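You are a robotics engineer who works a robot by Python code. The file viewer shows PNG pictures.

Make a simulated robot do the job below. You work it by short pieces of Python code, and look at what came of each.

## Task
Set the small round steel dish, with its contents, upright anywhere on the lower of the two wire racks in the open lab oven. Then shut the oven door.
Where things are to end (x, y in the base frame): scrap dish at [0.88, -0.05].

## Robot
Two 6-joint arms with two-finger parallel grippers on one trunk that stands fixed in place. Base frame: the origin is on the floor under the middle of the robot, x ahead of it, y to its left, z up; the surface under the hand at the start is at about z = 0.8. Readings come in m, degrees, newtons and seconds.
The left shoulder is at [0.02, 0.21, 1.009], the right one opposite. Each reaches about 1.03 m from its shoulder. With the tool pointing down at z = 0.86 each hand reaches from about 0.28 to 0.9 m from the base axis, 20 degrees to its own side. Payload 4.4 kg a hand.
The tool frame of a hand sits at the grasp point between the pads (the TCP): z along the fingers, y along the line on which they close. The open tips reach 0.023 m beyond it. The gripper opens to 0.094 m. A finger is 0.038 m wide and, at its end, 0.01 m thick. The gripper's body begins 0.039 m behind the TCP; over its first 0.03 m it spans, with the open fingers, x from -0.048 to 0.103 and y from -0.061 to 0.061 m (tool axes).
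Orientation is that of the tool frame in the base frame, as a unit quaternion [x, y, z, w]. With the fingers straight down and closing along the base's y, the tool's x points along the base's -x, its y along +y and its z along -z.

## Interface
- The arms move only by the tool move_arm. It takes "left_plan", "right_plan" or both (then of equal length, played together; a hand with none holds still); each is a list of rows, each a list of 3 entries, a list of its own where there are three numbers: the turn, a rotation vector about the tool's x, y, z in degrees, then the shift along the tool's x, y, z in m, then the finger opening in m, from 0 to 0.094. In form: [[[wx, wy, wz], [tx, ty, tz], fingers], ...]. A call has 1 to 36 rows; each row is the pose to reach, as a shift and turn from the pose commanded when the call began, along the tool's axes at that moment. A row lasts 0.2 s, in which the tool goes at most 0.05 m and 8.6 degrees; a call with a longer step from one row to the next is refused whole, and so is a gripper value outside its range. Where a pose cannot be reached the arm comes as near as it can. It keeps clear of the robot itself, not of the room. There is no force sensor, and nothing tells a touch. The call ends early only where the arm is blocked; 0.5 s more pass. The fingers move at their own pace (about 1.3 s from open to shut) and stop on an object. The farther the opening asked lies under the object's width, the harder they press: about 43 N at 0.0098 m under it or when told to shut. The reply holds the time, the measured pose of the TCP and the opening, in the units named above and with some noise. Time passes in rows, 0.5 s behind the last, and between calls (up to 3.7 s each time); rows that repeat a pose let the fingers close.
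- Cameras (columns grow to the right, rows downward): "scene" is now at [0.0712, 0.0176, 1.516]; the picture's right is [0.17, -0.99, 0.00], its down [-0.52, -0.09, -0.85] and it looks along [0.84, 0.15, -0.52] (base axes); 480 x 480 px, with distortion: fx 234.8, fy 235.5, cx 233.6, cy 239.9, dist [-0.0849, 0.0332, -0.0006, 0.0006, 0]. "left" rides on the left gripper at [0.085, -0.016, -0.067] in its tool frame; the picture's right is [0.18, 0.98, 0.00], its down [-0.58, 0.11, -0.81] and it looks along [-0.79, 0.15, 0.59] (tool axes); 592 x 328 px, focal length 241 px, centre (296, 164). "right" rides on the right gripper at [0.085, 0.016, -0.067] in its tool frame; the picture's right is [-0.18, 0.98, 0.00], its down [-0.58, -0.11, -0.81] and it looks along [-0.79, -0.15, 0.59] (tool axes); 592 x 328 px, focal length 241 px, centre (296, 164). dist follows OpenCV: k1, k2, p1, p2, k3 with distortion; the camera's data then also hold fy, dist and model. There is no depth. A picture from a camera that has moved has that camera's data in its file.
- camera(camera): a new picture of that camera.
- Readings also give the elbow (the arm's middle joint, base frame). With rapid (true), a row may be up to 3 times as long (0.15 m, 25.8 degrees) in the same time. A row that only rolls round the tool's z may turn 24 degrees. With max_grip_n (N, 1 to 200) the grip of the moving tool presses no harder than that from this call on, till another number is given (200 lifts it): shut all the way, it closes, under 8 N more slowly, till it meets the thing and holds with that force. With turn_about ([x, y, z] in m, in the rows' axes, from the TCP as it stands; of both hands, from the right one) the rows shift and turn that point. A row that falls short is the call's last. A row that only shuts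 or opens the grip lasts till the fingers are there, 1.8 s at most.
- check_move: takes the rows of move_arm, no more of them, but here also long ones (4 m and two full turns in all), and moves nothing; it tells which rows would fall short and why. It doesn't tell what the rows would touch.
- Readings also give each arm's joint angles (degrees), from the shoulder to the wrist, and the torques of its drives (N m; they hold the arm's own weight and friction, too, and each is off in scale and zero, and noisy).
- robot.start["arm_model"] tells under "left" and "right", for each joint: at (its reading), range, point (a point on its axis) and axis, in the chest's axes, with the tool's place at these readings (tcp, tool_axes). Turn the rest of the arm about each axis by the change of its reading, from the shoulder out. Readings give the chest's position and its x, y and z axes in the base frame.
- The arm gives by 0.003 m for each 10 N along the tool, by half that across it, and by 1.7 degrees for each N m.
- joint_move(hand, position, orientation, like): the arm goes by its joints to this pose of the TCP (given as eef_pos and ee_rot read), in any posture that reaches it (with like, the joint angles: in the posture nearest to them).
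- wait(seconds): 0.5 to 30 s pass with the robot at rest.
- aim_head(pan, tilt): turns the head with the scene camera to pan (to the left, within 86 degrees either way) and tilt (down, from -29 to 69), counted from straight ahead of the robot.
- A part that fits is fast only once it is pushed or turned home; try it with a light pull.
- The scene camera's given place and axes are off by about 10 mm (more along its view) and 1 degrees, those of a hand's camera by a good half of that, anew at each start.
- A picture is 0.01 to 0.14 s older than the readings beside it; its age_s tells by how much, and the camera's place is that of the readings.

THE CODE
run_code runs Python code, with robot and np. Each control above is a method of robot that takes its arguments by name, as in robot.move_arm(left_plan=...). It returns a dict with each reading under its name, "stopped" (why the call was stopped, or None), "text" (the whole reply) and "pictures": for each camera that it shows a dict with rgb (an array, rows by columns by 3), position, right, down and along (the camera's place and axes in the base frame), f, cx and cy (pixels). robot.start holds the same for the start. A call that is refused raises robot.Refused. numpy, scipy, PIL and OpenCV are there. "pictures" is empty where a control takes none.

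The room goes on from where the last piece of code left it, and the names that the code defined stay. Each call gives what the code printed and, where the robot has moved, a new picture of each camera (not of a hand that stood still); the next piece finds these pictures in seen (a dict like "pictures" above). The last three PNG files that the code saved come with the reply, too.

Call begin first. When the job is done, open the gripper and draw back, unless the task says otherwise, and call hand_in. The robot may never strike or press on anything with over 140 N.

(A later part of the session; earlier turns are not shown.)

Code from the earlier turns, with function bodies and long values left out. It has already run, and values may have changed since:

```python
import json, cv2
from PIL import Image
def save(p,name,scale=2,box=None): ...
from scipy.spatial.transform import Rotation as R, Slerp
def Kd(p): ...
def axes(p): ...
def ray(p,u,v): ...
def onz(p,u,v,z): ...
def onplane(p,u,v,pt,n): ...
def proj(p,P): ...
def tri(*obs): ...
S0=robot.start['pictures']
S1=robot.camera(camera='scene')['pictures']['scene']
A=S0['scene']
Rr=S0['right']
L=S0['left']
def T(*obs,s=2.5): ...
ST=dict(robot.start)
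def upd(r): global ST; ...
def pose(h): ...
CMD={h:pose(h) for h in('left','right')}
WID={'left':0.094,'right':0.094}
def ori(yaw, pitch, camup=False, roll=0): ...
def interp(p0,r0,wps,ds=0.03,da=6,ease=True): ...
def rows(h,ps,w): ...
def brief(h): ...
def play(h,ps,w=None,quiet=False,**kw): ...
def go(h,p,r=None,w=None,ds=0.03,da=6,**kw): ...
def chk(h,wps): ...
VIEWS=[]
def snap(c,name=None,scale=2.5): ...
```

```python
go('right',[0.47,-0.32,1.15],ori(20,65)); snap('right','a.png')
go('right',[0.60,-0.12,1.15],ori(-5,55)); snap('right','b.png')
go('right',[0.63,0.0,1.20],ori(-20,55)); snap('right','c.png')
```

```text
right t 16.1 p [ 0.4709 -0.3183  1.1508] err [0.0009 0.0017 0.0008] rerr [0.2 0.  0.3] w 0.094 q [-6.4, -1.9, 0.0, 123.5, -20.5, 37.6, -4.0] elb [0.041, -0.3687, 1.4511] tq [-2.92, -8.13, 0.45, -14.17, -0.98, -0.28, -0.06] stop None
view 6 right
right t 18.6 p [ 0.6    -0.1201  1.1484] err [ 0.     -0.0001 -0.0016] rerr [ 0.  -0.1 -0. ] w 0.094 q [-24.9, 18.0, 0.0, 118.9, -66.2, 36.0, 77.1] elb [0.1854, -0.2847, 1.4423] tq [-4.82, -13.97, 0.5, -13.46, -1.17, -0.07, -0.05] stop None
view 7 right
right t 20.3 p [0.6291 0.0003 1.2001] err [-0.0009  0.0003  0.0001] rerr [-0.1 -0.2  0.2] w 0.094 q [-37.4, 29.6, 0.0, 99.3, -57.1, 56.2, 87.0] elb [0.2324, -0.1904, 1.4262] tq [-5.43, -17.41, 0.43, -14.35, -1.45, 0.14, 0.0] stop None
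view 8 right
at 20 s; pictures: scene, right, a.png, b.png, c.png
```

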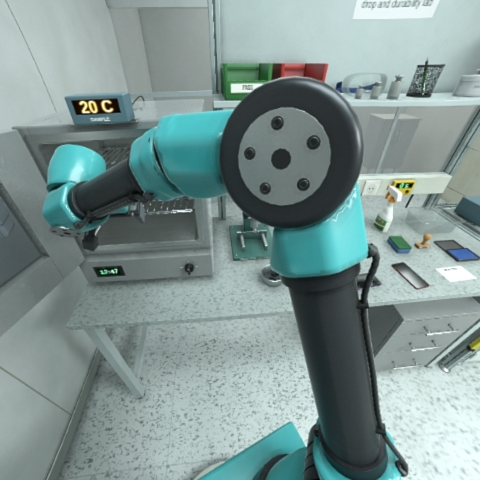

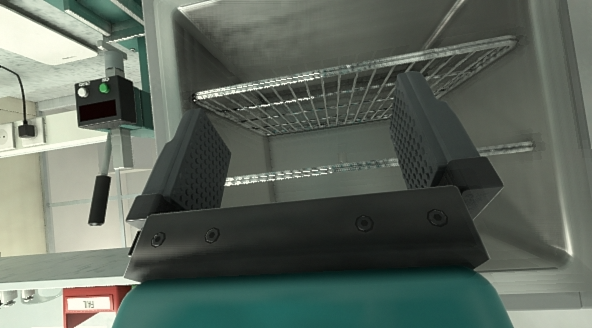

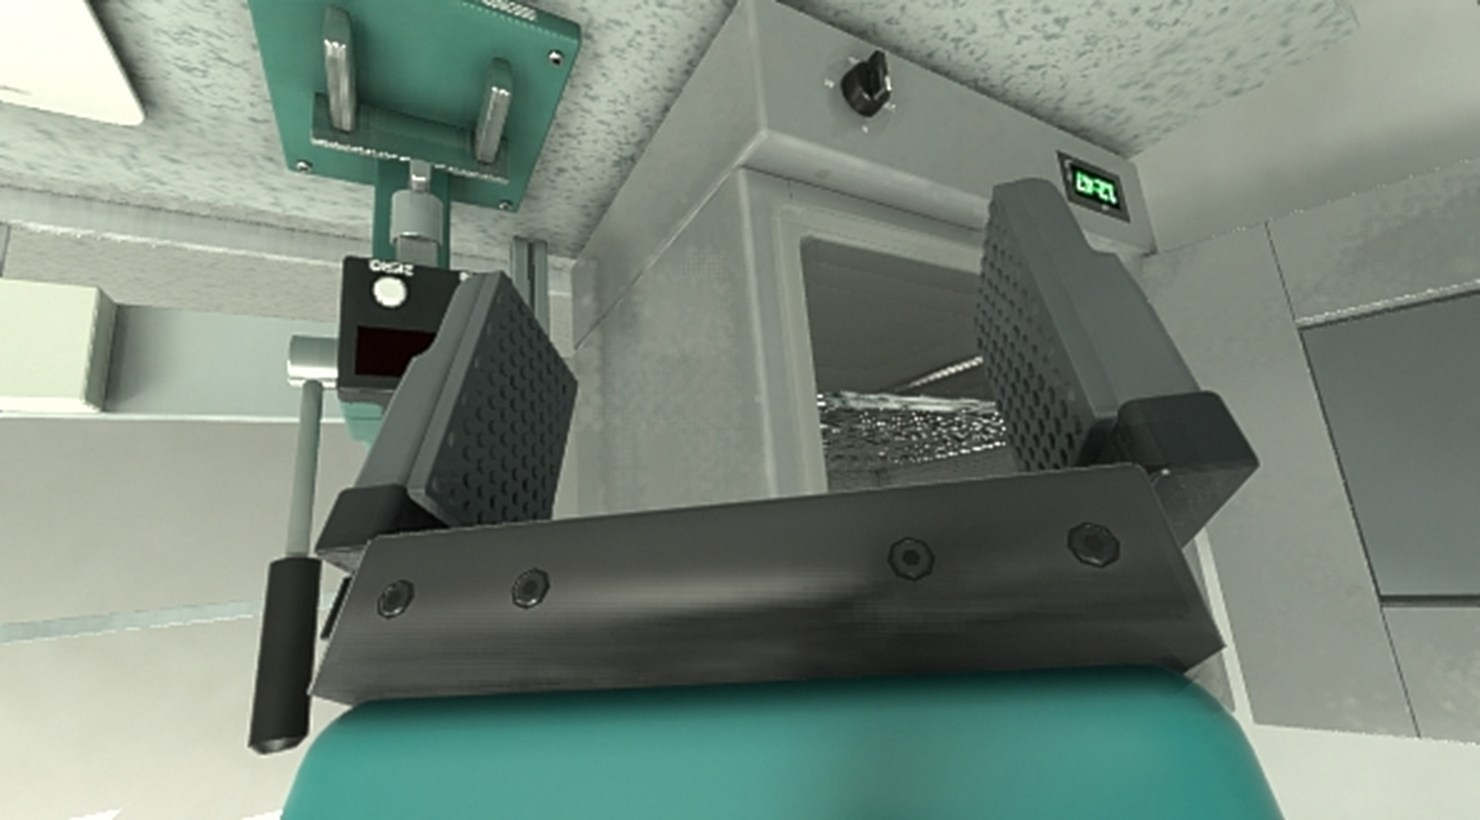

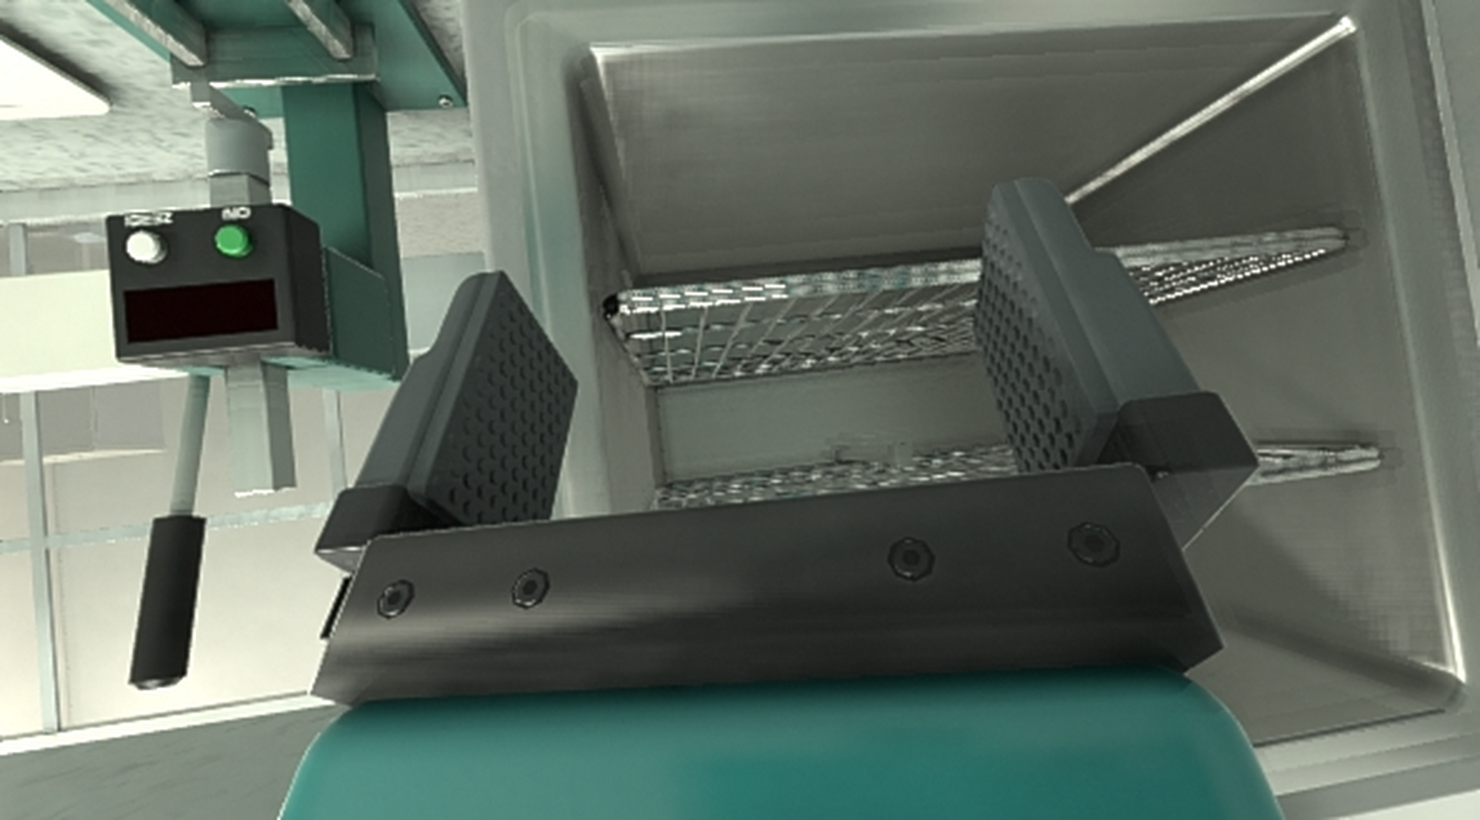

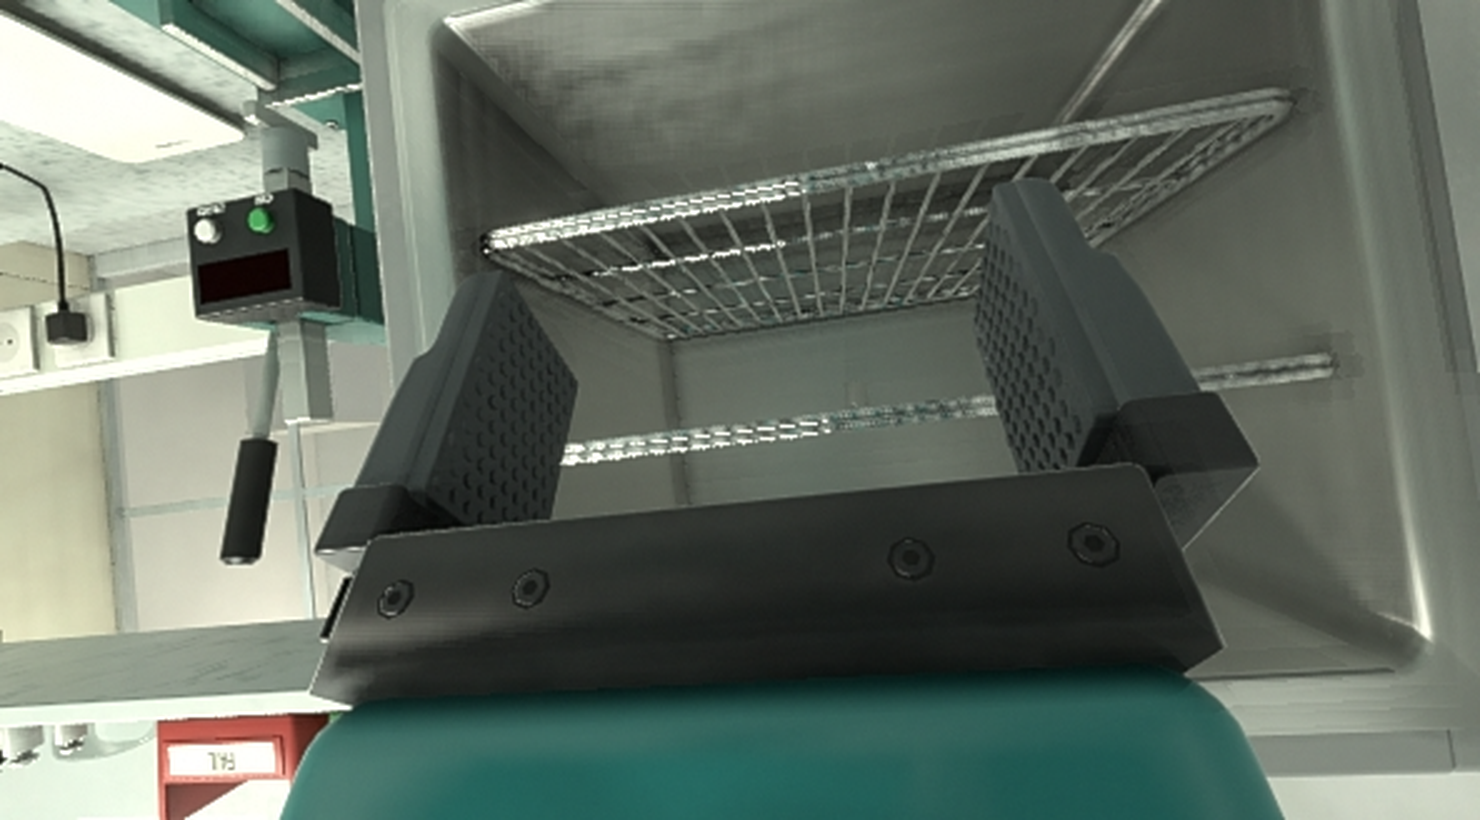

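```python
from scipy.optimize import least_squares
for c in ('right','left','scene'): S0[c]['cam']=c
S1['cam']='scene'
CAL={'right':np.zeros(6),'left':np.zeros(6),'scene':np.zeros(6)}
def cal(p,x=None):
    if x is None: x=CAL[p['cam']]
    M=axes(p).T; U,_,Vt=np.linalg.svd(M); M=U@Vt
    q=dict(p); q['position']=np.array(p['position'])+M@x[3:6]
    M2=M@R.from_rotvec(x[:3]).as_matrix()
    q['right'],q['down'],q['along']=M2.T
    return q
handmask=np.ones((328,592),np.uint8)*255
cv2.fillPoly(handmask,[(np.array([(455,270),(505,262),(585,380),(560,510),(1005,460),(965,330),(985,175),(1055,170),(1125,250),(1205,385),(1270,460),(1200,550),(1235,650),(1295,820),(270,820),(305,690),(305,545),(335,480),(405,355)])/2.5).astype(np.int32)],0)
X0,X1,Y0,Y1,RES=0.35,0.95,-0.85,0.3,0.001
def rect(p,z):
    xs=np.arange(X0,X1,RES);ys=np.arange(Y0,Y1,RES)
    G=np.stack(np.meshgrid(xs,ys,indexing='ij'),-1).reshape(-1,2);G=np.c_[G,np.full(len(G),z)]
    c=(G-p['position'])@axes(p).T
    n=c[:,:2]/np.maximum(c[:,2:],1e-3); K,d=Kd(p); r2=(n**2).sum(1,keepdims=True)
    n2=n*(1+d[0]*r2+d[1]*r2**2)
    uv=(n2*[K[0,0],K[1,1]]+K[:2,2]).astype(np.float32); uv[(c[:,2]<0.05)|(r2[:,0]>2.5)]=-10
    uv=uv.reshape(len(xs),len(ys),2)
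    im=cv2.remap(p['rgb'],uv[...,0],uv[...,1],cv2.INTER_CUBIC)
    m=cv2.remap(handmask if p['cam']=='right' else np.full(p['rgb'].shape[:2],255,np.uint8),uv[...,0],uv[...,1],cv2.INTER_NEAREST)
    return im,m,uv
RV=[VIEWS[i] for i in (0,1,3,4,5)]+[S0['right'],VIEWS[6]]
def matches(views,z,search=20,thr=0.75):
    rs=[rect(cal(p),z) for p in views]; gs=[]
    for im,m,uv in rs:
        g=cv2.cvtColor(im,cv2.COLOR_RGB2GRAY).astype(np.float32); gs.append(cv2.GaussianBlur(g,(0,0),1.2)-cv2.GaussianBlur(g,(0,0),6))
    out=[];h=18
    for i in range(len(views)):
        for j in range(i+1,len(views)):
            for a in range(h+search,gs[0].shape[0]-h-search,25):
                for b in range(h+search,gs[0].shape[1]-h-search,25):
                    if rs[i][1][a-h:a+h+1,b-h:b+h+1].min()==0 or rs[j][1][a-h-5:a+h+6,b-h-5:b+h+6].min()==0: continue
                    t=gs[i][a-h:a+h+1,b-h:b+h+1]
                    if not(1.5<t.std()<12): continue
                    c=cv2.matchTemplate(gs[j][a-h-search:a+h+search+1,b-h-search:b+h+search+1],t,cv2.TM_CCOEFF_NORMED)
                    k=np.unravel_index(c.argmax(),c.shape)
                    if c[k]<thr or min(k)==0 or max(k)==2*search: continue
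                    da=(c[k[0]-1,k[1]]-c[k[0]+1,k[1]])/(2*(c[k[0]-1,k[1]]-2*c[k]+c[k[0]+1,k[1]]))
                    db=(c[k[0],k[1]-1]-c[k[0],k[1]+1])/(2*(c[k[0],k[1]-1]-2*c[k]+c[k[0],k[1]+1]))
                    P2=[X0+(a+k[0]+da-search)*RES,Y0+(b+k[1]+db-search)*RES,z]
                    out.append((i,j,rs[i][2][a,b].astype(float),proj(cal(views[j]),P2)[0]))
    return out
M=matches(RV,0.81); print(len(M))
def onz_v(p,uv,z):
    K,d=Kd(p); n=cv2.undistortPoints(uv.reshape(-1,1,2),K,d).reshape(-1,2)
    r=np.c_[n,np.ones(len(n))]@axes(p); return p['position']+r*((z-p['position'][2])/r[:,2:])
def fit(M,views):
    I=np.array([m[0] for m in M]);J=np.array([m[1] for m in M]);U=np.array([m[2] for m in M]);V=np.array([m[3] for m in M])
    def res(x):
        Pa=np.zeros((len(M),3));Pb=Pa.copy()
        for k,p in enumerate(views):
            q=cal(cal(p,x[:6]),x[7+6*k:13+6*k])
            if (I==k).any(): Pa[I==k]=onz_v(q,U[I==k],x[6])
            if (J==k).any(): Pb[J==k]=onz_v(q,V[J==k],x[6])
        return np.r_[(Pa-Pb)[:,:2].ravel()/0.001,x[:3]/0.01,x[3:6]/0.005,(x[7:].reshape(-1,6)/[.001,.001,.001,.0004,.0004,.0004]).ravel()]
    s=least_squares(res,np.r_[np.zeros(6),0.81,np.zeros(6*len(views))],loss='soft_l1',x_scale=0.01)
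    print('rot',np.degrees(s.x[:3]),'t',s.x[3:6],'z',s.x[6],'med',np.median(np.abs(s.fun))); print(s.x[7:].reshape(-1,6))
    return s.x
x=fit(M,RV); CAL['right']=x[:6]; ZT=x[6]
M=matches(RV,ZT,8); print(len(M)); x=fit(M,RV); CAL['right']=x[:6]; ZT=x[6]
Image.fromarray(np.vstack([rect(cal(RV[k]),ZT)[0] for k in (0,5)])).save('a.png')
```

```text
1002
rot [ 1.2963 -0.5257  0.7382] t [-0.0032  0.0041 -0.0018] z 0.8073770312614335 med 0.40836781112121856
[[ 0.0005 -0.0003  0.0003 -0.0001 -0.001   0.0073]
 [-0.0011  0.0011 -0.0011  0.0018  0.0006 -0.0005]
 [ 0.0049 -0.0062 -0.0077  0.0044  0.0023 -0.0032]
 [-0.0083 -0.0094 -0.0076 -0.0005  0.0002  0.    ]
 [-0.0053  0.0031  0.0012  0.0043  0.0002 -0.0006]
 [ 0.002   0.0008  0.0011 -0.0105 -0.0006  0.0046]
 [ 0.0005 -0.0001  0.0068 -0.0027 -0.0007  0.0002]]
601
rot [ 1.6273 -0.5689  0.6983] t [-0.0043  0.0114 -0.0017] z 0.8062290840108024 med 0.6560608193853512
[[-0.0003  0.0003 -0.0002  0.0001  0.0016  0.0029]
 [ 0.0005  0.0053 -0.0004 -0.0003 -0.0001 -0.0012]
 [ 0.0014 -0.0001 -0.007   0.0021 -0.0009 -0.002 ]
 [-0.0029 -0.0011 -0.0091  0.0001  0.0001 -0.    ]
 [ 0.0019 -0.0031  0.0026  0.0026 -0.0001  0.0001]
 [-0.0024  0.0047  0.0012 -0.0071 -0.0002  0.0008]
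 [ 0.0001 -0.0006  0.0061 -0.0004  0.0002 -0.0001]]
at 20 s; pictures: a.png
```

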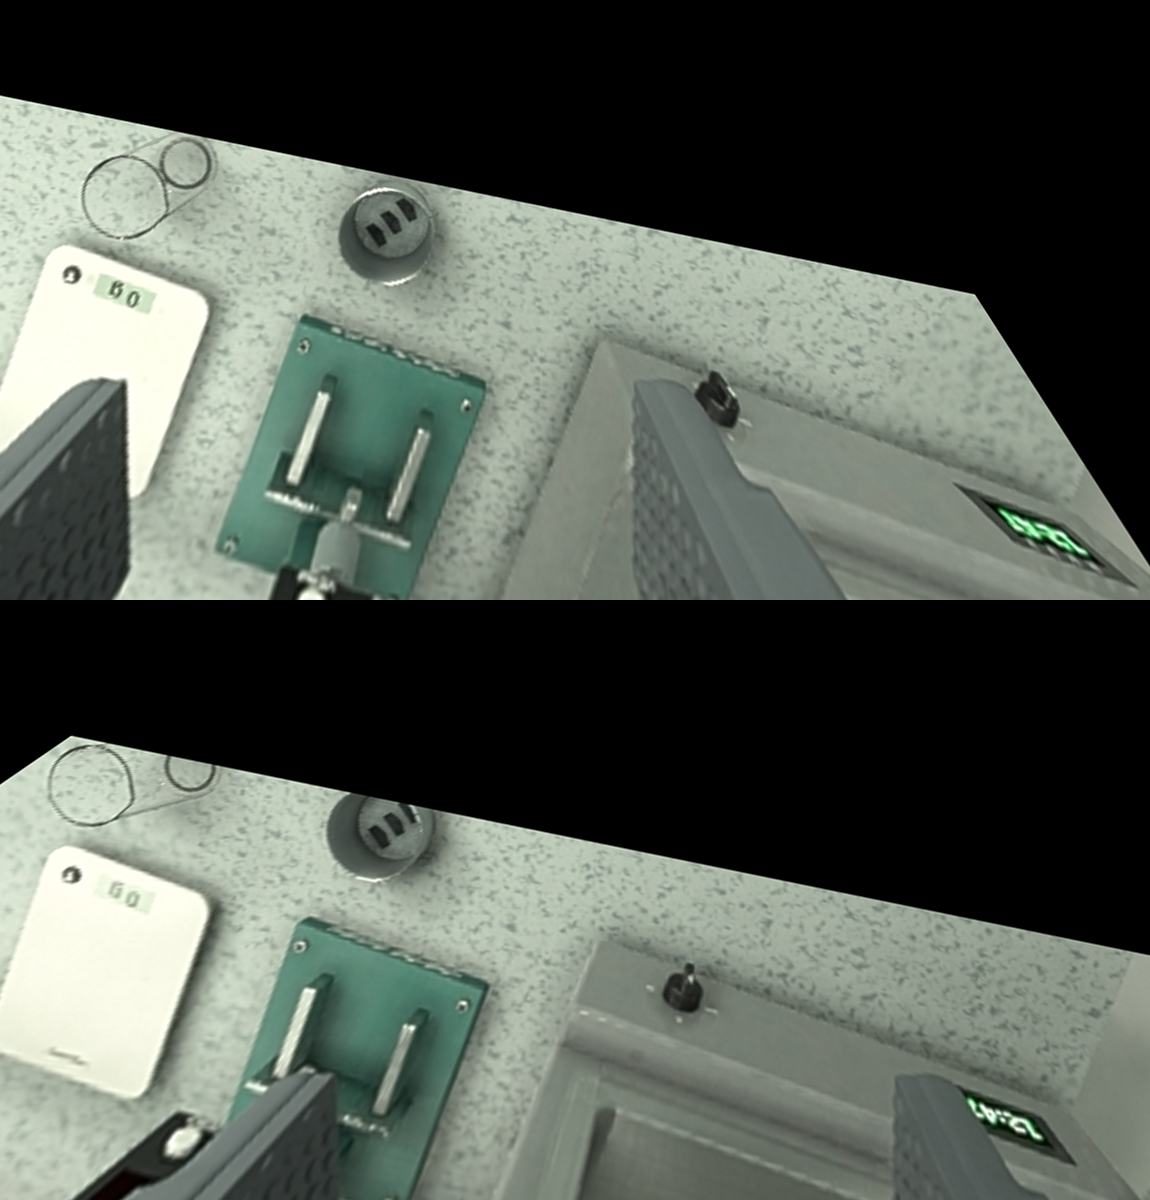

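```python
for p in VIEWS:
    if p['cam']=='right':
        tp,tr=p['tool']; print(tr.inv().apply(p['position']-tp), tr.inv().apply(p['along']), tr.inv().apply(p['right']),p['age_s'])
CAL['right']=np.zeros(6)
M0=matches(RV,0.81,20,0.75)
def fit2(M,views,free=1,verbose=True,x0=None):
    I=np.array([m[0] for m in M]);J=np.array([m[1] for m in M]);U=np.array([m[2] for m in M]);V=np.array([m[3] for m in M])
    def dres(x):
        Pa=np.zeros((len(M),3));Pb=Pa.copy()
        for k,p in enumerate(views):
            q=cal(cal(p,x[:6]),x[9+6*k:15+6*k]); q['f']=p['f']*(1+x[7]); q['dist']=np.array([x[8],0,0,0,0])
            if (I==k).any(): Pa[I==k]=onz_v(q,U[I==k],x[6])
            if (J==k).any(): Pb[J==k]=onz_v(q,V[J==k],x[6])
        return (Pa-Pb)[:,:2],Pa
    def res(x):
        d=dres(x)[0]/0.0005; n=np.linalg.norm(d,axis=1,keepdims=True)+1e-9
        d=d/n*np.sqrt(np.log1p(n**2))*0.5
        return np.r_[d.ravel(),x[:3]/0.01,x[3:6]/0.005,x[7]/(0.02 if free else 1e-5),x[8]/(0.05 if free else 1e-5),(x[9:].reshape(-1,6)/[.001,.001,.001,.0004,.0004,.0004]).ravel()]
    s=least_squares(res,np.r_[np.zeros(6),0.81,0,0,np.zeros(6*len(views))] if x0 is None else x0,x_scale=0.01)
    d,P=dres(s.x); n=np.linalg.norm(d,axis=1)
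    print('rot',np.degrees(s.x[:3]),'t',s.x[3:6],'z',s.x[6],'f,k',s.x[7:9],'med',np.median(n),'cost',s.cost); print(s.x[9:].reshape(-1,6))
    return s.x,n
xa,n=fit2(M0,RV,0); xb,n2=fit2(M0,RV,1)
```

```text
[ 0.0851  0.017  -0.0677] [-0.7926 -0.148   0.5915] [-0.1832  0.983   0.0005] 0.054
[ 0.086   0.0153 -0.0681] [-0.7929 -0.1486  0.5909] [-0.1841  0.9829  0.0002] 0.052
[ 0.0844  0.0158 -0.0671] [-0.7927 -0.1491  0.5911] [-0.185   0.9828  0.    ] 0.05
[ 0.0859  0.017  -0.0685] [-0.7925 -0.1476  0.5917] [-0.1823  0.9832  0.0012] 0.031
[ 0.0841  0.0161 -0.0678] [-0.7916 -0.1478  0.5929] [-0.1853  0.9827 -0.0025] 0.028
[ 0.086   0.014  -0.0677] [-0.7927 -0.1503  0.5907] [-0.1851  0.9828  0.0017] 0.042
[ 0.0846  0.0161 -0.0679] [-0.7908 -0.149   0.5936] [-0.1846  0.9829  0.0009] 0.039
[ 0.0832  0.0149 -0.0657] [-0.7914 -0.1501  0.5927] [-0.1858  0.9825  0.001 ] 0.054
rot [ 0.4012 -1.0283  0.6873] t [ 0.0011  0.0035 -0.0057] z 0.8003666125521314 f,k [-0.  0.] med 0.0002542461365294439 cost 210.8536745090242
[[-0.0011 -0.0004  0.0006  0.0004  0.0001  0.0005]
 [ 0.0004  0.0008  0.0001  0.0004  0.      0.0002]
 [ 0.0004  0.0006 -0.0001  0.0002 -0.0001 -0.0003]
 [-0.0001 -0.0009  0.0003 -0.0004 -0.0001  0.0004]
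 [-0.0002  0.0007 -0.0006 -0.0004  0.0002 -0.0004]
 [-0.0003 -0.0009  0.0003 -0.0003  0.0003 -0.0005]
 [ 0.001  -0.     -0.0004  0.     -0.0004  0.0001]]
rot [ 0.4044 -1.0221  0.6853] t [ 0.0011  0.0036 -0.0056] z 0.8003675011816689 f,k [-0.0003  0.0002] med 0.0002537906427708278 cost 210.76938370349316
[[-0.0011 -0.0004  0.0006  0.0004  0.0001  0.0005]
 [ 0.0004  0.0008  0.0001  0.0004  0.      0.0002]
 [ 0.0004  0.0007 -0.0002  0.0002 -0.0001 -0.0003]
 [-0.0001 -0.0009  0.0002 -0.0003 -0.0001  0.0004]
 [-0.0002  0.0007 -0.0006 -0.0004  0.0002 -0.0004]
 [-0.0003 -0.0009  0.0003 -0.0003  0.0003 -0.0005]
 [ 0.001  -0.0001 -0.0004  0.     -0.0004  0.0001]]
at 20 s; pictures: none, as the robot has not moved
```

```python
CAL['right']=xa[:6]; ZT=0.800
def px(u,v,s=2.5): return ((u+.5)/s-.5,(v+.5)/s-.5)
def T(*obs,s=2.5): return tri(*[(cal(p),*px(u,v,s)) for p,u,v in obs])
V=VIEWS
rim={3:[(688,275),(913,268),(800,185),(800,362),(720,215),(880,210),(720,333),(880,331)],
     4:[(686,357),(858,357),(772,289),(778,424)],
     5:[(697,270),(866,268),(781,196),(783,340)],
     1:[(630,232),(802,232),(716,160),(718,304)],
     0:[(646,78),(760,80),(704,20),(704,140)]}
def res(x):
    return np.array([np.linalg.norm(onz(cal(V[k]),*px(u,v),x[2])[:2]-x[:2])-x[3] for k in rim for u,v in rim[k]])
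s=least_squares(res,[.58,-.455,.84,.044]); print(s.x,s.fun); DISH=s.x
def circ(c,r,z,n=90): 
    a=np.linspace(0,2*np.pi,n); return np.c_[c[0]+r*np.cos(a),c[1]+r*np.sin(a),np.full(n,z)]
def overlay(p,lines,name=None,scale=2.5,box=None,col=(255,0,0)):
    im=cv2.resize(p['rgb'],None,fx=scale,fy=scale,interpolation=cv2.INTER_CUBIC); q=cal(p)
    for Ln in lines:
        Ln=np.atleast_2d(Ln); c=(Ln-q['position'])@axes(q).T
        Ln=Ln[(c[:,2]>0.02)&(np.linalg.norm(c[:,:2],axis=1)<1.7*c[:,2])]
        if len(Ln)==0: continue
        uv=(proj(q,Ln)+.5)*scale-.5
        for u,v in uv: cv2.circle(im,(int(round(u)),int(round(v))),1,col,-1)
    if box: im=im[int(box[1]*scale):int(box[3]*scale),int(box[0]*scale):int(box[2]*scale)]
    if name: Image.fromarray(im).save(name)
    return im
ims=[overlay(V[k],[circ(DISH,DISH[3],DISH[2],40),circ(DISH,0.038,0.8,40)],scale=6,box=b) for k,b in((3,(260,45,380,165)),(4,(250,80,370,200)))]
Image.fromarray(np.hstack(ims)).save('a.png')
print('low FL',T((V[7],1347,238),(V[8],1290,103)))
print('up FL',T((V[7],1380,457),(V[8],1333,365),(Rr,1290,565)))
print('low FR',T((V[7],610,305),(V[8],487,243),(Rr,728,376)))
print('low BR',T((V[7],653,386),(V[8],668,338)))
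print('base BR',T((V[0],965,152),(V[3],1298,298),(V[4],1280,135),(Rr,692,115)))
print('base TR',T((V[6],765,130),(V[3],1470,515),(Rr,682,185)))
print('floor FR',T((V[6],802,238),(V[7],590,47),(V[8],443,20),(Rr,735,255),(V[1],1220,565)))
print('ceil FL',T((V[7],1463,680),(V[8],1430,637),(Rr,1430,755)))
print('knob',T((V[6],880,55),(V[1],1262,340),(Rr,786,122)))
```

```text
[ 0.5762 -0.4576  0.8403  0.045 ] [-0.0007 -0.0003  0.0001  0.0013  0.     -0.0013 -0.003   0.0004 -0.0008
  0.0007 -0.0001  0.0005  0.0004  0.0003  0.0018  0.001   0.0005 -0.0002
  0.0006  0.0005  0.0002 -0.0017  0.0009 -0.001 ]
low FL (array([0.8813, 0.1485, 1.0933]), [0.0011, 0.0011])
up FL (array([0.8891, 0.1518, 1.2111]), [0.0011, 0.0011, 0.0008])
low FR (array([ 0.7531, -0.2202,  1.0889]), [0.0003, 0.0003, 0.0001])
low BR (array([ 1.0765, -0.3368,  1.0957]), [0.0011, 0.0011])
base BR (array([ 0.694 , -0.2472,  0.8122]), [0.0014, 0.0009, 0.0024, 0.0019])
base TR (array([ 0.6931, -0.2484,  0.9252]), [0.0013, 0.0009, 0.0005])
floor FR (array([ 0.738 , -0.2133,  0.9733]), [0.0037, 0.0044, 0.0028, 0.0021, 0.0019])
ceil FL (array([0.8854, 0.167 , 1.3277]), [0.0027, 0.0008, 0.0021])
knob (array([ 0.6947, -0.1586,  0.8589]), [0.0003, 0.0011, 0.0014])
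at 20 s; pictures: a.png
```

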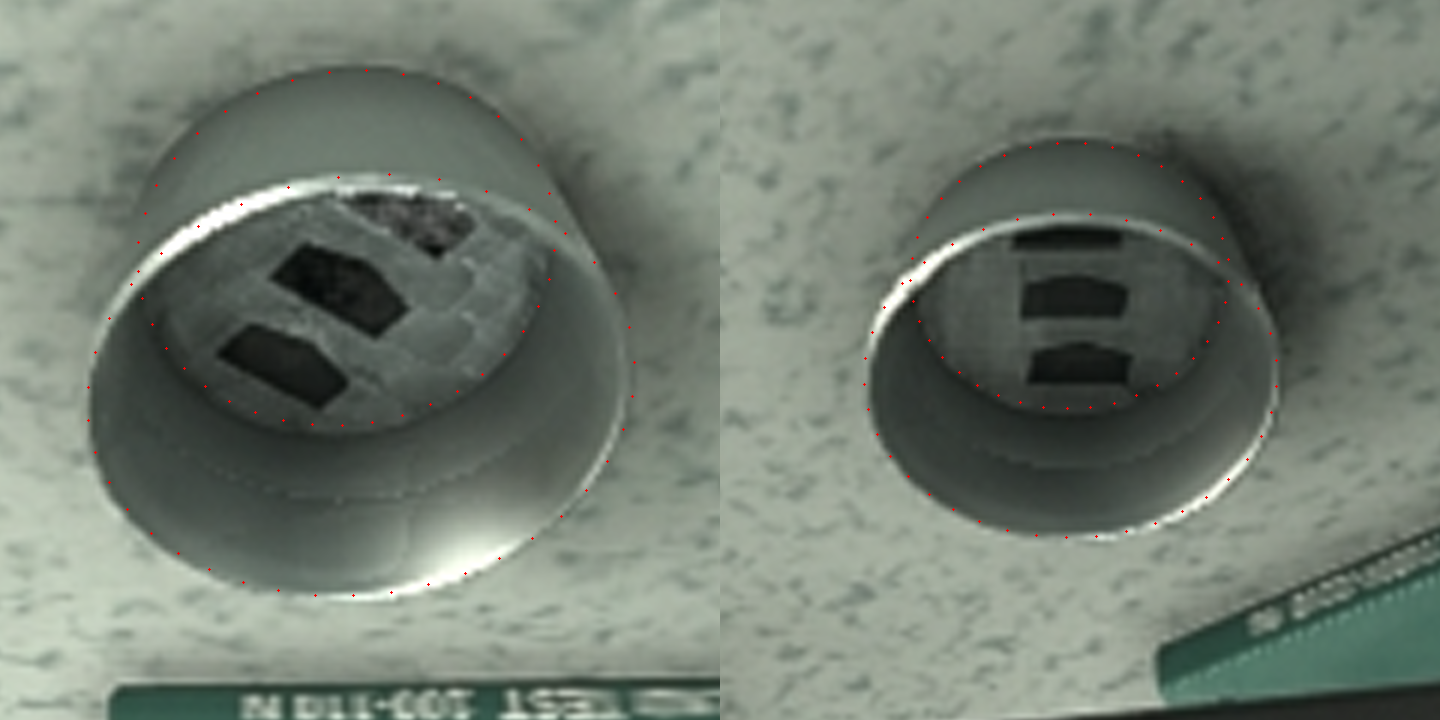

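```python
go('right',[0.50,-0.10,1.25],ori(-20,80))
go('right',[0.42,-0.10,1.40],ori(77,90))
upd(robot.aim_head(pan=-12,tilt=10))
p=snap('scene'); save(p,'a.png',5,(140,100,380,340))
tp,tr=pose('right')
def seg(a,b,n=20): return np.linspace(np.array(a,float),np.array(b,float),n)
g=[tp+tr.apply(seg([x,0,-0.2],[x,0,0.02],12)) for x in np.arange(-0.06,0.121,0.02)]
overlay(p,g,'b.png',5,(140,100,380,340));
```

```text
right t 22.4 p [ 0.4981 -0.0976  1.2501] err [-0.0019  0.0024  0.0001] rerr [ 0.1 -0.3  0.1] w 0.094 q [-36.7, 13.5, 0.0, 102.2, -25.7, 72.4, 64.5] elb [0.1378, -0.2787, 1.4608] tq [-4.16, -10.68, 0.33, -15.04, -1.43, 0.16, -0.05] stop None
right t 26.5 p [ 0.4199 -0.1002  1.3978] err [-0.0001 -0.0002 -0.0022] rerr [-0.2  0.   0.1] w 0.094 q [-44.6, 9.9, 0.0, 82.7, -14.5, 101.5, -33.7] elb [0.1061, -0.2841, 1.4638] tq [-3.89, -7.45, 0.37, -13.72, -1.13, 0.27, -0.01] stop None
view 9 scene
at 28 s; pictures: scene, right, a.png, b.png
```

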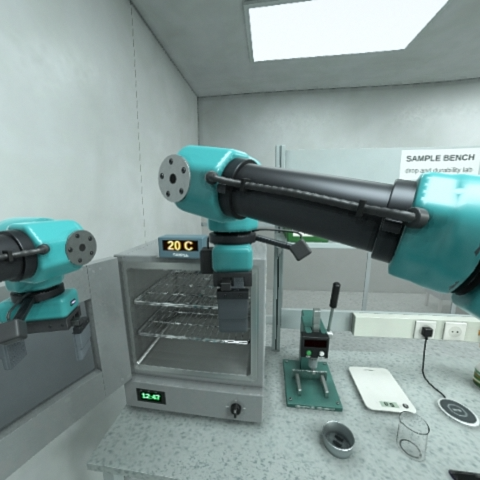

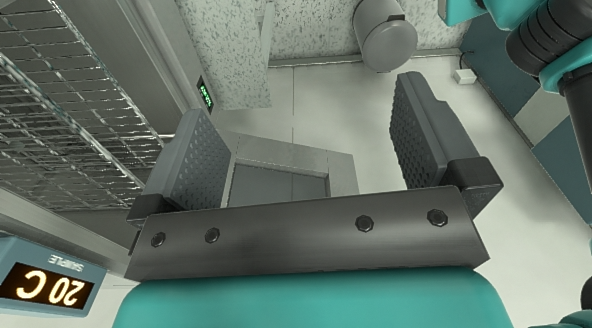

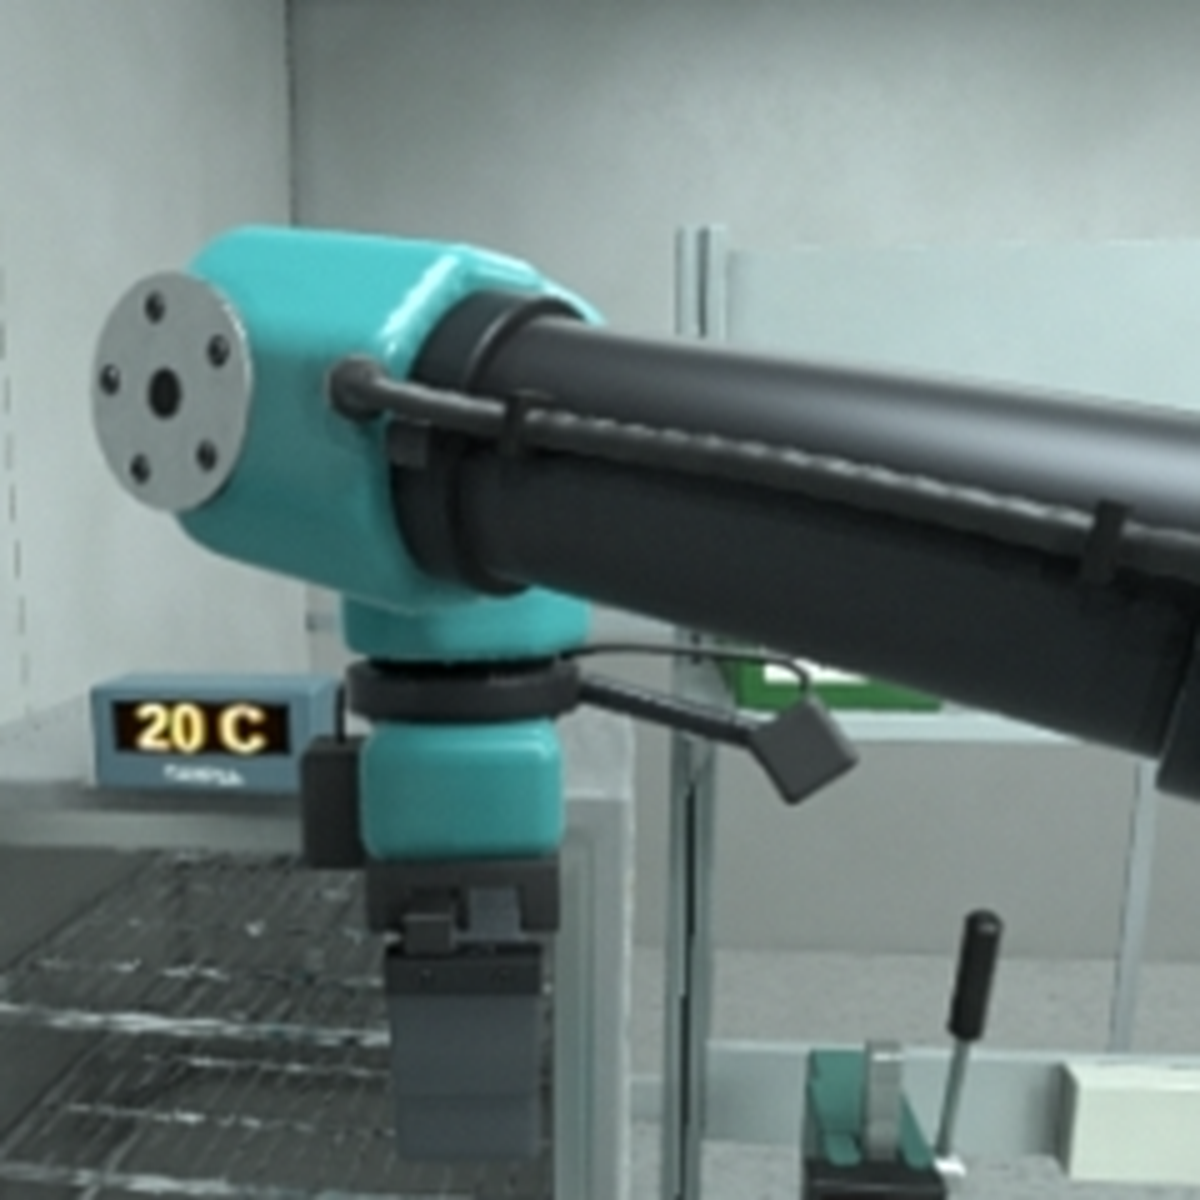

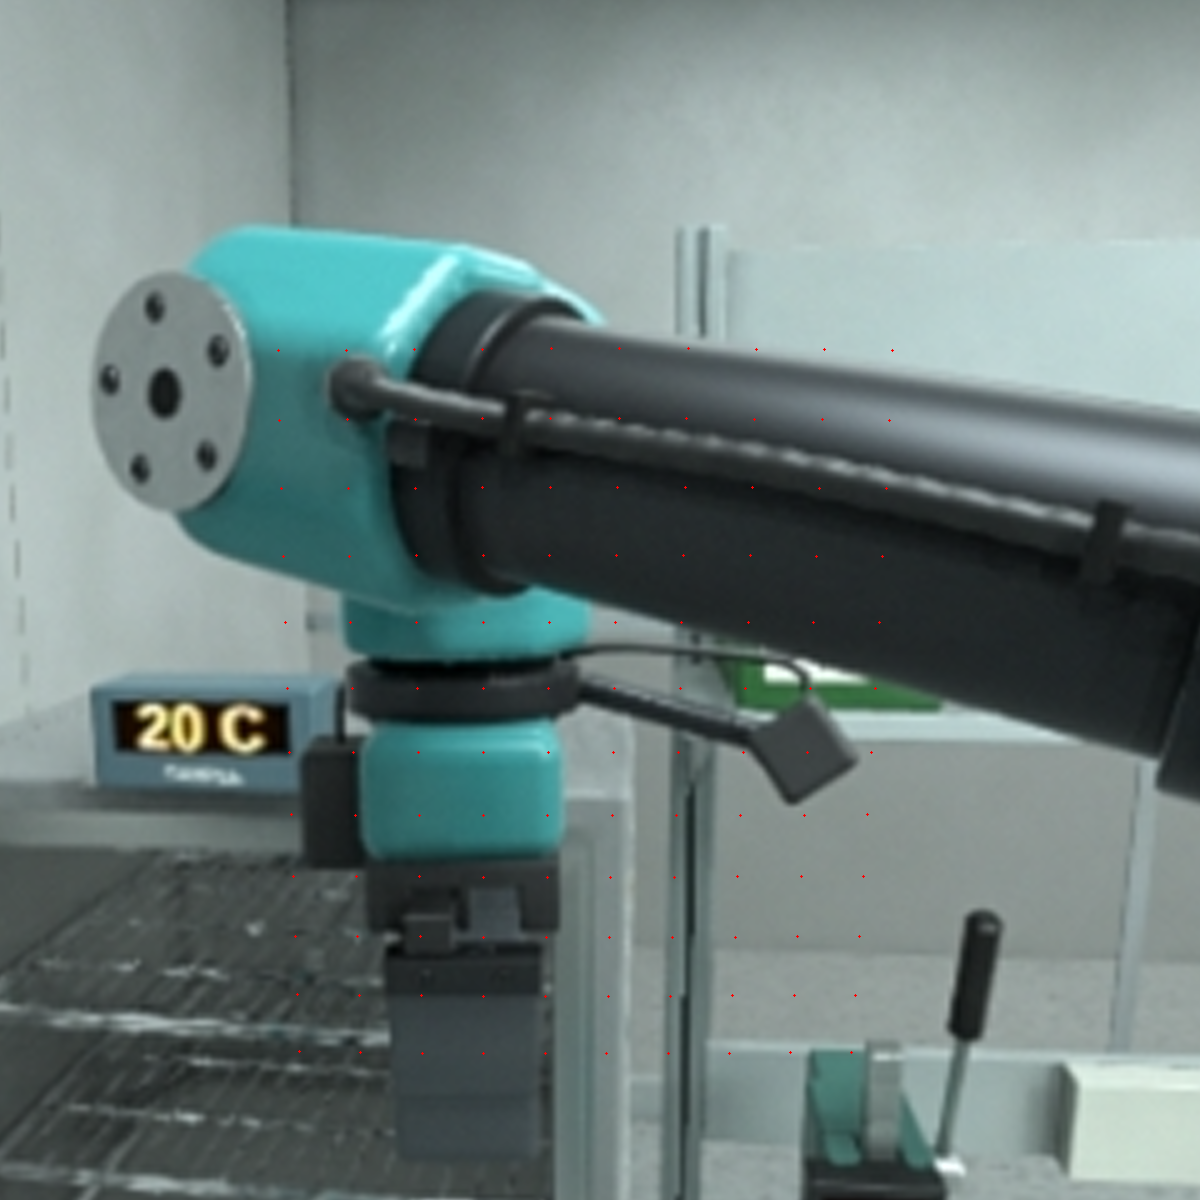

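```python
def calib_other(cam,views,refs,search=25,thr=0.6,extra=[]):
    for it in range(2):
        obs=[]
        for vi,p in enumerate(views):
            for rf in refs:
                Mx=matches([rf,p],ZT,search if it==0 else 8,thr)
                for m in Mx: obs.append((vi,onz(cal(rf),*m[2],ZT),m[3]))
        I=np.array([o[0] for o in obs]);P=np.array([o[1] for o in obs]);U=np.array([o[2] for o in obs])
        def res(x):
            d=np.zeros((len(obs),2))
            for k,p in enumerate(views):
                if (I==k).any(): d[I==k]=proj(cal(p,x),P[I==k])-U[I==k]
            d/=0.4;n=np.linalg.norm(d,axis=1,keepdims=True)+1e-9
            d=d/n*np.sqrt(np.log1p(n**2))*0.5
            e=[(proj(cal(p,x),X)[0]-uv)/1.0 for p,X,uv in extra]
            return np.r_[d.ravel(),np.ravel(e),x[:3]/0.02,x[3:]/0.01]
        s=least_squares(res,CAL[cam],x_scale=0.01); CAL[cam]=s.x
        print(cam,len(obs),np.degrees(s.x[:3]),s.x[3:],np.median(np.abs(s.fun)),s.fun[2*len(obs):].round(1))
hm_=handmask
lowFL=np.array([0.8813,0.1485,1.0933]);upFL=np.array([0.8891,0.1518,1.2111]);lowFR=np.array([0.7531,-0.2202,1.0889]);baseBR=np.array([0.694,-0.2472,0.8122]);baseTR=np.array([0.6931,-0.2484,0.9252])
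ex=[(A,lowFL,px(586,555)),(A,upFL,px(584,480)),(S1,lowFL,px(194,541)),(S1,upFL,px(157,458)),(S1,baseBR,px(530,690)),(S1,baseTR,px(529,628)),(A,baseBR,px(830,803)),(S1,[.5762,-.4576,.84],px(683,681)),(A,[.5762,-.4576,.84],px(1024,882))]
calib_other('scene',[A,S1,V[2]],[V[0],Rr,V[1]],extra=ex)
calib_other('left',[L],[Rr,V[0]],extra=[(L,lowFL,px(597,455)),(L,baseTR,px(35,68)),(L,[0.6947,-0.1586,0.8589],px(228,50))])
p=V[9]; tp,tr=pose('right'); q=cal(p)
def toolpt(u,v,y): 
    X=onplane(q,140+(u+.5)/5-.5,100+(v+.5)/5-.5,tp+tr.apply([0,y,0]),tr.apply([0,1,0])); return tr.inv().apply(X-tp)
print('cam in tool',tr.inv().apply(q['position']-tp))
for n,u,v,y in [('tipL',398,1158,.052),('tipR',538,1158,.052),('rail L',368,930,.061),('rail R',558,930,.061),('teal L',362,858,.05),('teal Rtop',562,725,.05),('box bot',303,865,.015),('box top',303,738,.015),('ringL',347,690,0),('ringR',580,690,0),('cam bot',793,805,.03),('cam R',859,760,.025),('cam top',815,695,.025),('cam L',748,740,.025),('wrist top',330,232,0),('wrist bot',380,605,0),('wrist L',92,390,0.04)]:
    print(n,toolpt(u,v,y))
```

```text
scene 1603 [0.022  0.1228 0.7936] [0.0079 0.0019 0.0103] 0.17838537149687445 [-0.8 -0.1 -0.9  0.  -0.3  0.2 -1.7  0.2 -0.3 -1.2 -1.6  2.4  0.5 -0.3
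 -0.3 -0.1  0.3 -0.9  0.   0.1  0.7  0.8  0.2  1. ]
scene 1323 [-0.0009  0.1152  0.8022] [0.0081 0.0016 0.0104] 0.145010224008169 [-0.8 -0.1 -0.9  0.  -0.3  0.3 -1.8  0.3 -0.3 -1.2 -1.6  2.4  0.5 -0.3
 -0.3 -0.1  0.2 -0.9 -0.   0.1  0.7  0.8  0.2  1. ]
left 148 [-0.0773  0.9577  1.4029] [-0.0102  0.0046  0.0045] 0.24740059434722939 [-1.3 -0.   1.5  0.3  0.2  0.5 -0.1  0.8  1.2 -1.   0.5  0.5]
left 131 [0.1204 0.9474 1.5064] [-0.0107  0.0069  0.0056] 0.23156093413421552 [-1.1 -0.1  1.4  0.3  0.2  0.6  0.1  0.8  1.3 -1.1  0.7  0.6]
cam in tool [ 0.01    0.3429 -0.1549]
tipL [-0.0162  0.052   0.0233]
tipR [0.0222 0.052  0.0236]
rail L [-0.021   0.061  -0.0465]
rail R [ 0.0272  0.061  -0.046 ]
teal L [-0.0231  0.05   -0.0621]
teal Rtop [ 0.029   0.05   -0.0966]
box bot [-0.0445  0.015  -0.049 ]
box top [-0.0429  0.015  -0.0868]
ringL [-0.0315 -0.     -0.0981]
ringR [ 0.0375 -0.     -0.0971]
cam bot [ 0.094   0.03   -0.0692]
cam R [ 0.1135  0.025  -0.0804]
cam top [ 0.1004  0.025  -0.099 ]
cam L [ 0.0821  0.025  -0.0866]
wrist top [-0.0323 -0.     -0.2282]
wrist bot [-0.021  -0.     -0.1231]
wrist L [-0.0895  0.04   -0.1828]
at 28 s; pictures: none, as the robot has not moved
```

```python
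E=[onz(cal(V[4]),*px(u,v),ZT) for u,v in((672,3),(560,108),(400,250))]+[onz(cal(V[5]),*px(u,v),ZT) for u,v in((1015,12),(1222,215),(1470,470))]
YAW=-19.2; nD=np.array([np.cos(np.radians(YAW)),np.sin(np.radians(YAW)),0]); nL=np.array([-nD[1],nD[0],0]); ez=np.array([0,0,1.])
def O(P): P=np.array(P); return np.stack([P@nD,P@nL,P@ez],-1)
def W(d,l,z): return d*nD+l*nL+z*ez
print(O(E)); print('rack',O([lowFL,lowFR,upFL,baseBR,baseTR,[.88,-.05,1.1],[*DISH[:2],.8],[1.0765,-.3368,1.0957]]))
AM=robot.start['arm_model']; CH=np.array(robot.start['chest position'])
def fk(h,q,full=False):
    m=AM[h]; Rm=np.eye(3); t=np.zeros(3); pts=[]
    for i in range(7):
        a=np.array(m['axis'][i]); pt=np.array(m['point'][i]); pts.append(Rm@pt+t+CH)
        if np.linalg.norm(a)<.5: continue
        Ri=R.from_rotvec(a/np.linalg.norm(a)*np.radians(q[i]-m['at'][i])).as_matrix()
        t=t+Rm@(pt-Ri@pt); Rm=Rm@Ri
    p=Rm@np.array(m['tcp'])+t+CH; r=R.from_matrix(Rm@np.array(m['tool_axes']).T)
    return (p,r,np.array(pts)) if full else (p,r)
IDX=[0,1,3,4,5,6]
def ik(h,p,r,q0):
    def res(x):
        q=np.zeros(7);q[IDX]=x;a,b=fk(h,q); return np.r_[(a-p)*5,(b*r.inv()).as_rotvec()]
    s=least_squares(res,np.array(q0,float)[IDX],method='lm'); q=np.zeros(7);q[IDX]=s.x
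    return q,s.cost
def ikpath(h,ps,q0=None,every=3):
    q=np.array(ST[h+'_joint angles'] if q0 is None else q0,float); rg=np.array(AM[h]['range']); out=[]
    for i,(p,r) in enumerate(ps):
        q2,c=ik(h,p,r,q); d=np.abs(q2-q).max(); q=q2; out.append(q)
        bad=((q<rg[:,0]-1e-6)|(q>rg[:,1]+1e-6)).any() or c>1e-6
        if every and (i%every==0 or bad or i==len(ps)-1 or d>15): print(i,p.round(3),q.round(0),'dq%.0f'%d,'BAD' if bad else '')
    return np.array(out)
print(fk('right',ST['right_joint angles'])[0],pose('right')[0])
for l in (-0.3,-0.24,-0.15,-0.05):
    p=W(0.59,l,0.831)
    for q0 in ([10,20,0,120,0,-40,0],[10,20,0,120,-150,40,150]):
        q,c=ik('right',p,ori(YAW,10),q0); print(l,p.round(3),q.round(0),c<1e-6)
p=np.array([.87,-.047,1.13])
for q0 in ([-10,50,0,70,60,-40,-60],[-10,50,0,70,-120,40,120]):
    q,c=ik('right',p,ori(YAW,10),q0); print(p.round(3),q.round(0),c<1e-6,fk('right',q,True)[2].round(3)[[3,5]])
```

```text
[[ 0.5468 -0.1858  0.8   ]
 [ 0.546  -0.2529  0.8   ]
 [ 0.5417 -0.3776  0.8   ]
 [ 0.5465 -0.2198  0.8   ]
 [ 0.5495 -0.0425  0.8   ]
 [ 0.562   0.3747  0.8   ]]
rack [[ 0.7834  0.4301  1.0933]
 [ 0.7836  0.0397  1.0889]
 [ 0.7897  0.4358  1.2111]
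 [ 0.7367 -0.0052  0.8122]
 [ 0.7362 -0.0066  0.9252]
 [ 0.8475  0.2422  1.1   ]
 [ 0.6946 -0.2427  0.8   ]
 [ 1.1274  0.036   1.0957]]
[ 0.4193 -0.0993  1.3986] [ 0.4199 -0.1002  1.3978]
-0.3 [ 0.459 -0.477  0.831] [ 31.  44.   0. 143. -10. -94. -20.] True
-0.3 [ 0.459 -0.477  0.831] [  52.   45.    0.  135. -210.   87.  161.] True
-0.24 [ 0.478 -0.421  0.831] [ 22.  47.   0. 143.  -1. -97. -19.] True
-0.24 [ 0.478 -0.421  0.831] [  44.   48.    0.  139. -203.   93.  159.] True
-0.15 [ 0.508 -0.336  0.831] [   8.   53.    0.  140.   13. -100.  -16.] True
-0.15 [ 0.508 -0.336  0.831] [  31.   52.    0.  141. -190.  100.  159.] True
-0.05 [ 0.541 -0.241  0.831] [ -6.  57.   0. 134.  27. -97. -14.] True
-0.05 [ 0.541 -0.241  0.831] [  16.   57.    0.  140. -174.  104.  163.] True
[ 0.87  -0.047  1.13 ] [-22.  54.   0.  59.  71. -47. -79.] True [[ 0.392 -0.147  1.287]
 [ 0.705  0.01   1.161]]
[ 0.87  -0.047  1.13 ] [ -17.   53.    0.   81. -129.   53.  126.] True [[ 0.398 -0.186  1.285]
 [ 0.705  0.01   1.161]]
at 28 s; pictures: none, as the robot has not moved
```

```python
upd(robot.aim_head(pan=-25,tilt=38))
D0=np.array([DISH[0],DISH[1],0])
go('right',[0.44,-0.30,1.2],ori(YAW,90))
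go('right',D0-0.06*nD+[0,0,0.93],ori(YAW,90))
go('right',D0-0.06*nD+[0,0,0.84],ds=0.015)
p=snap('right')
tp,tr=pose('right')
fl=[tp+tr.apply(seg([-.019,s*.047,.023],[.019,s*.047,.023],10)) for s in(-1,1)]+[tp+tr.apply(seg([xx,s*.047,.023],[xx,s*.047,-.03],10)) for s in(-1,1) for xx in(-.019,.019)]
overlay(p,[circ(DISH,DISH[3],DISH[2],60)]+fl,'a.png');
```

```text
right t 33.4 p [ 0.4402 -0.302   1.1996] err [ 0.0002 -0.002  -0.0004] rerr [ 0.1 -0.   0.2] w 0.094 q [-14.4, 1.3, 0.0, 112.5, -20.2, 72.5, 40.7] elb [0.071, -0.3571, 1.452] tq [-3.35, -8.45, 0.52, -14.04, -1.26, 0.09, -0.06] stop None
right t 36.4 p [ 0.5201 -0.4383  0.9299] err [ 0.0006 -0.0004 -0.0001] rerr [0.1 0.1 0.2] w 0.094 q [13.4, 24.7, 0.0, 115.9, -31.6, 39.1, 30.3] elb [0.2492, -0.4021, 1.3749] tq [-6.01, -19.3, 0.3, -9.77, -0.83, 0.17, 0.01] stop None
right t 38.5 p [ 0.5193 -0.4366  0.8398] err [-0.0002  0.0013 -0.0002] rerr [0.1 0.1 0.2] w 0.094 q [17.5, 32.7, 0.0, 119.3, -42.7, 28.6, 39.5] elb [0.2946, -0.4199, 1.327] tq [-5.91, -20.71, 0.48, -7.59, -0.62, 0.1, 0.0] stop None
view 10 right
at 39 s; pictures: scene, right, a.png
```

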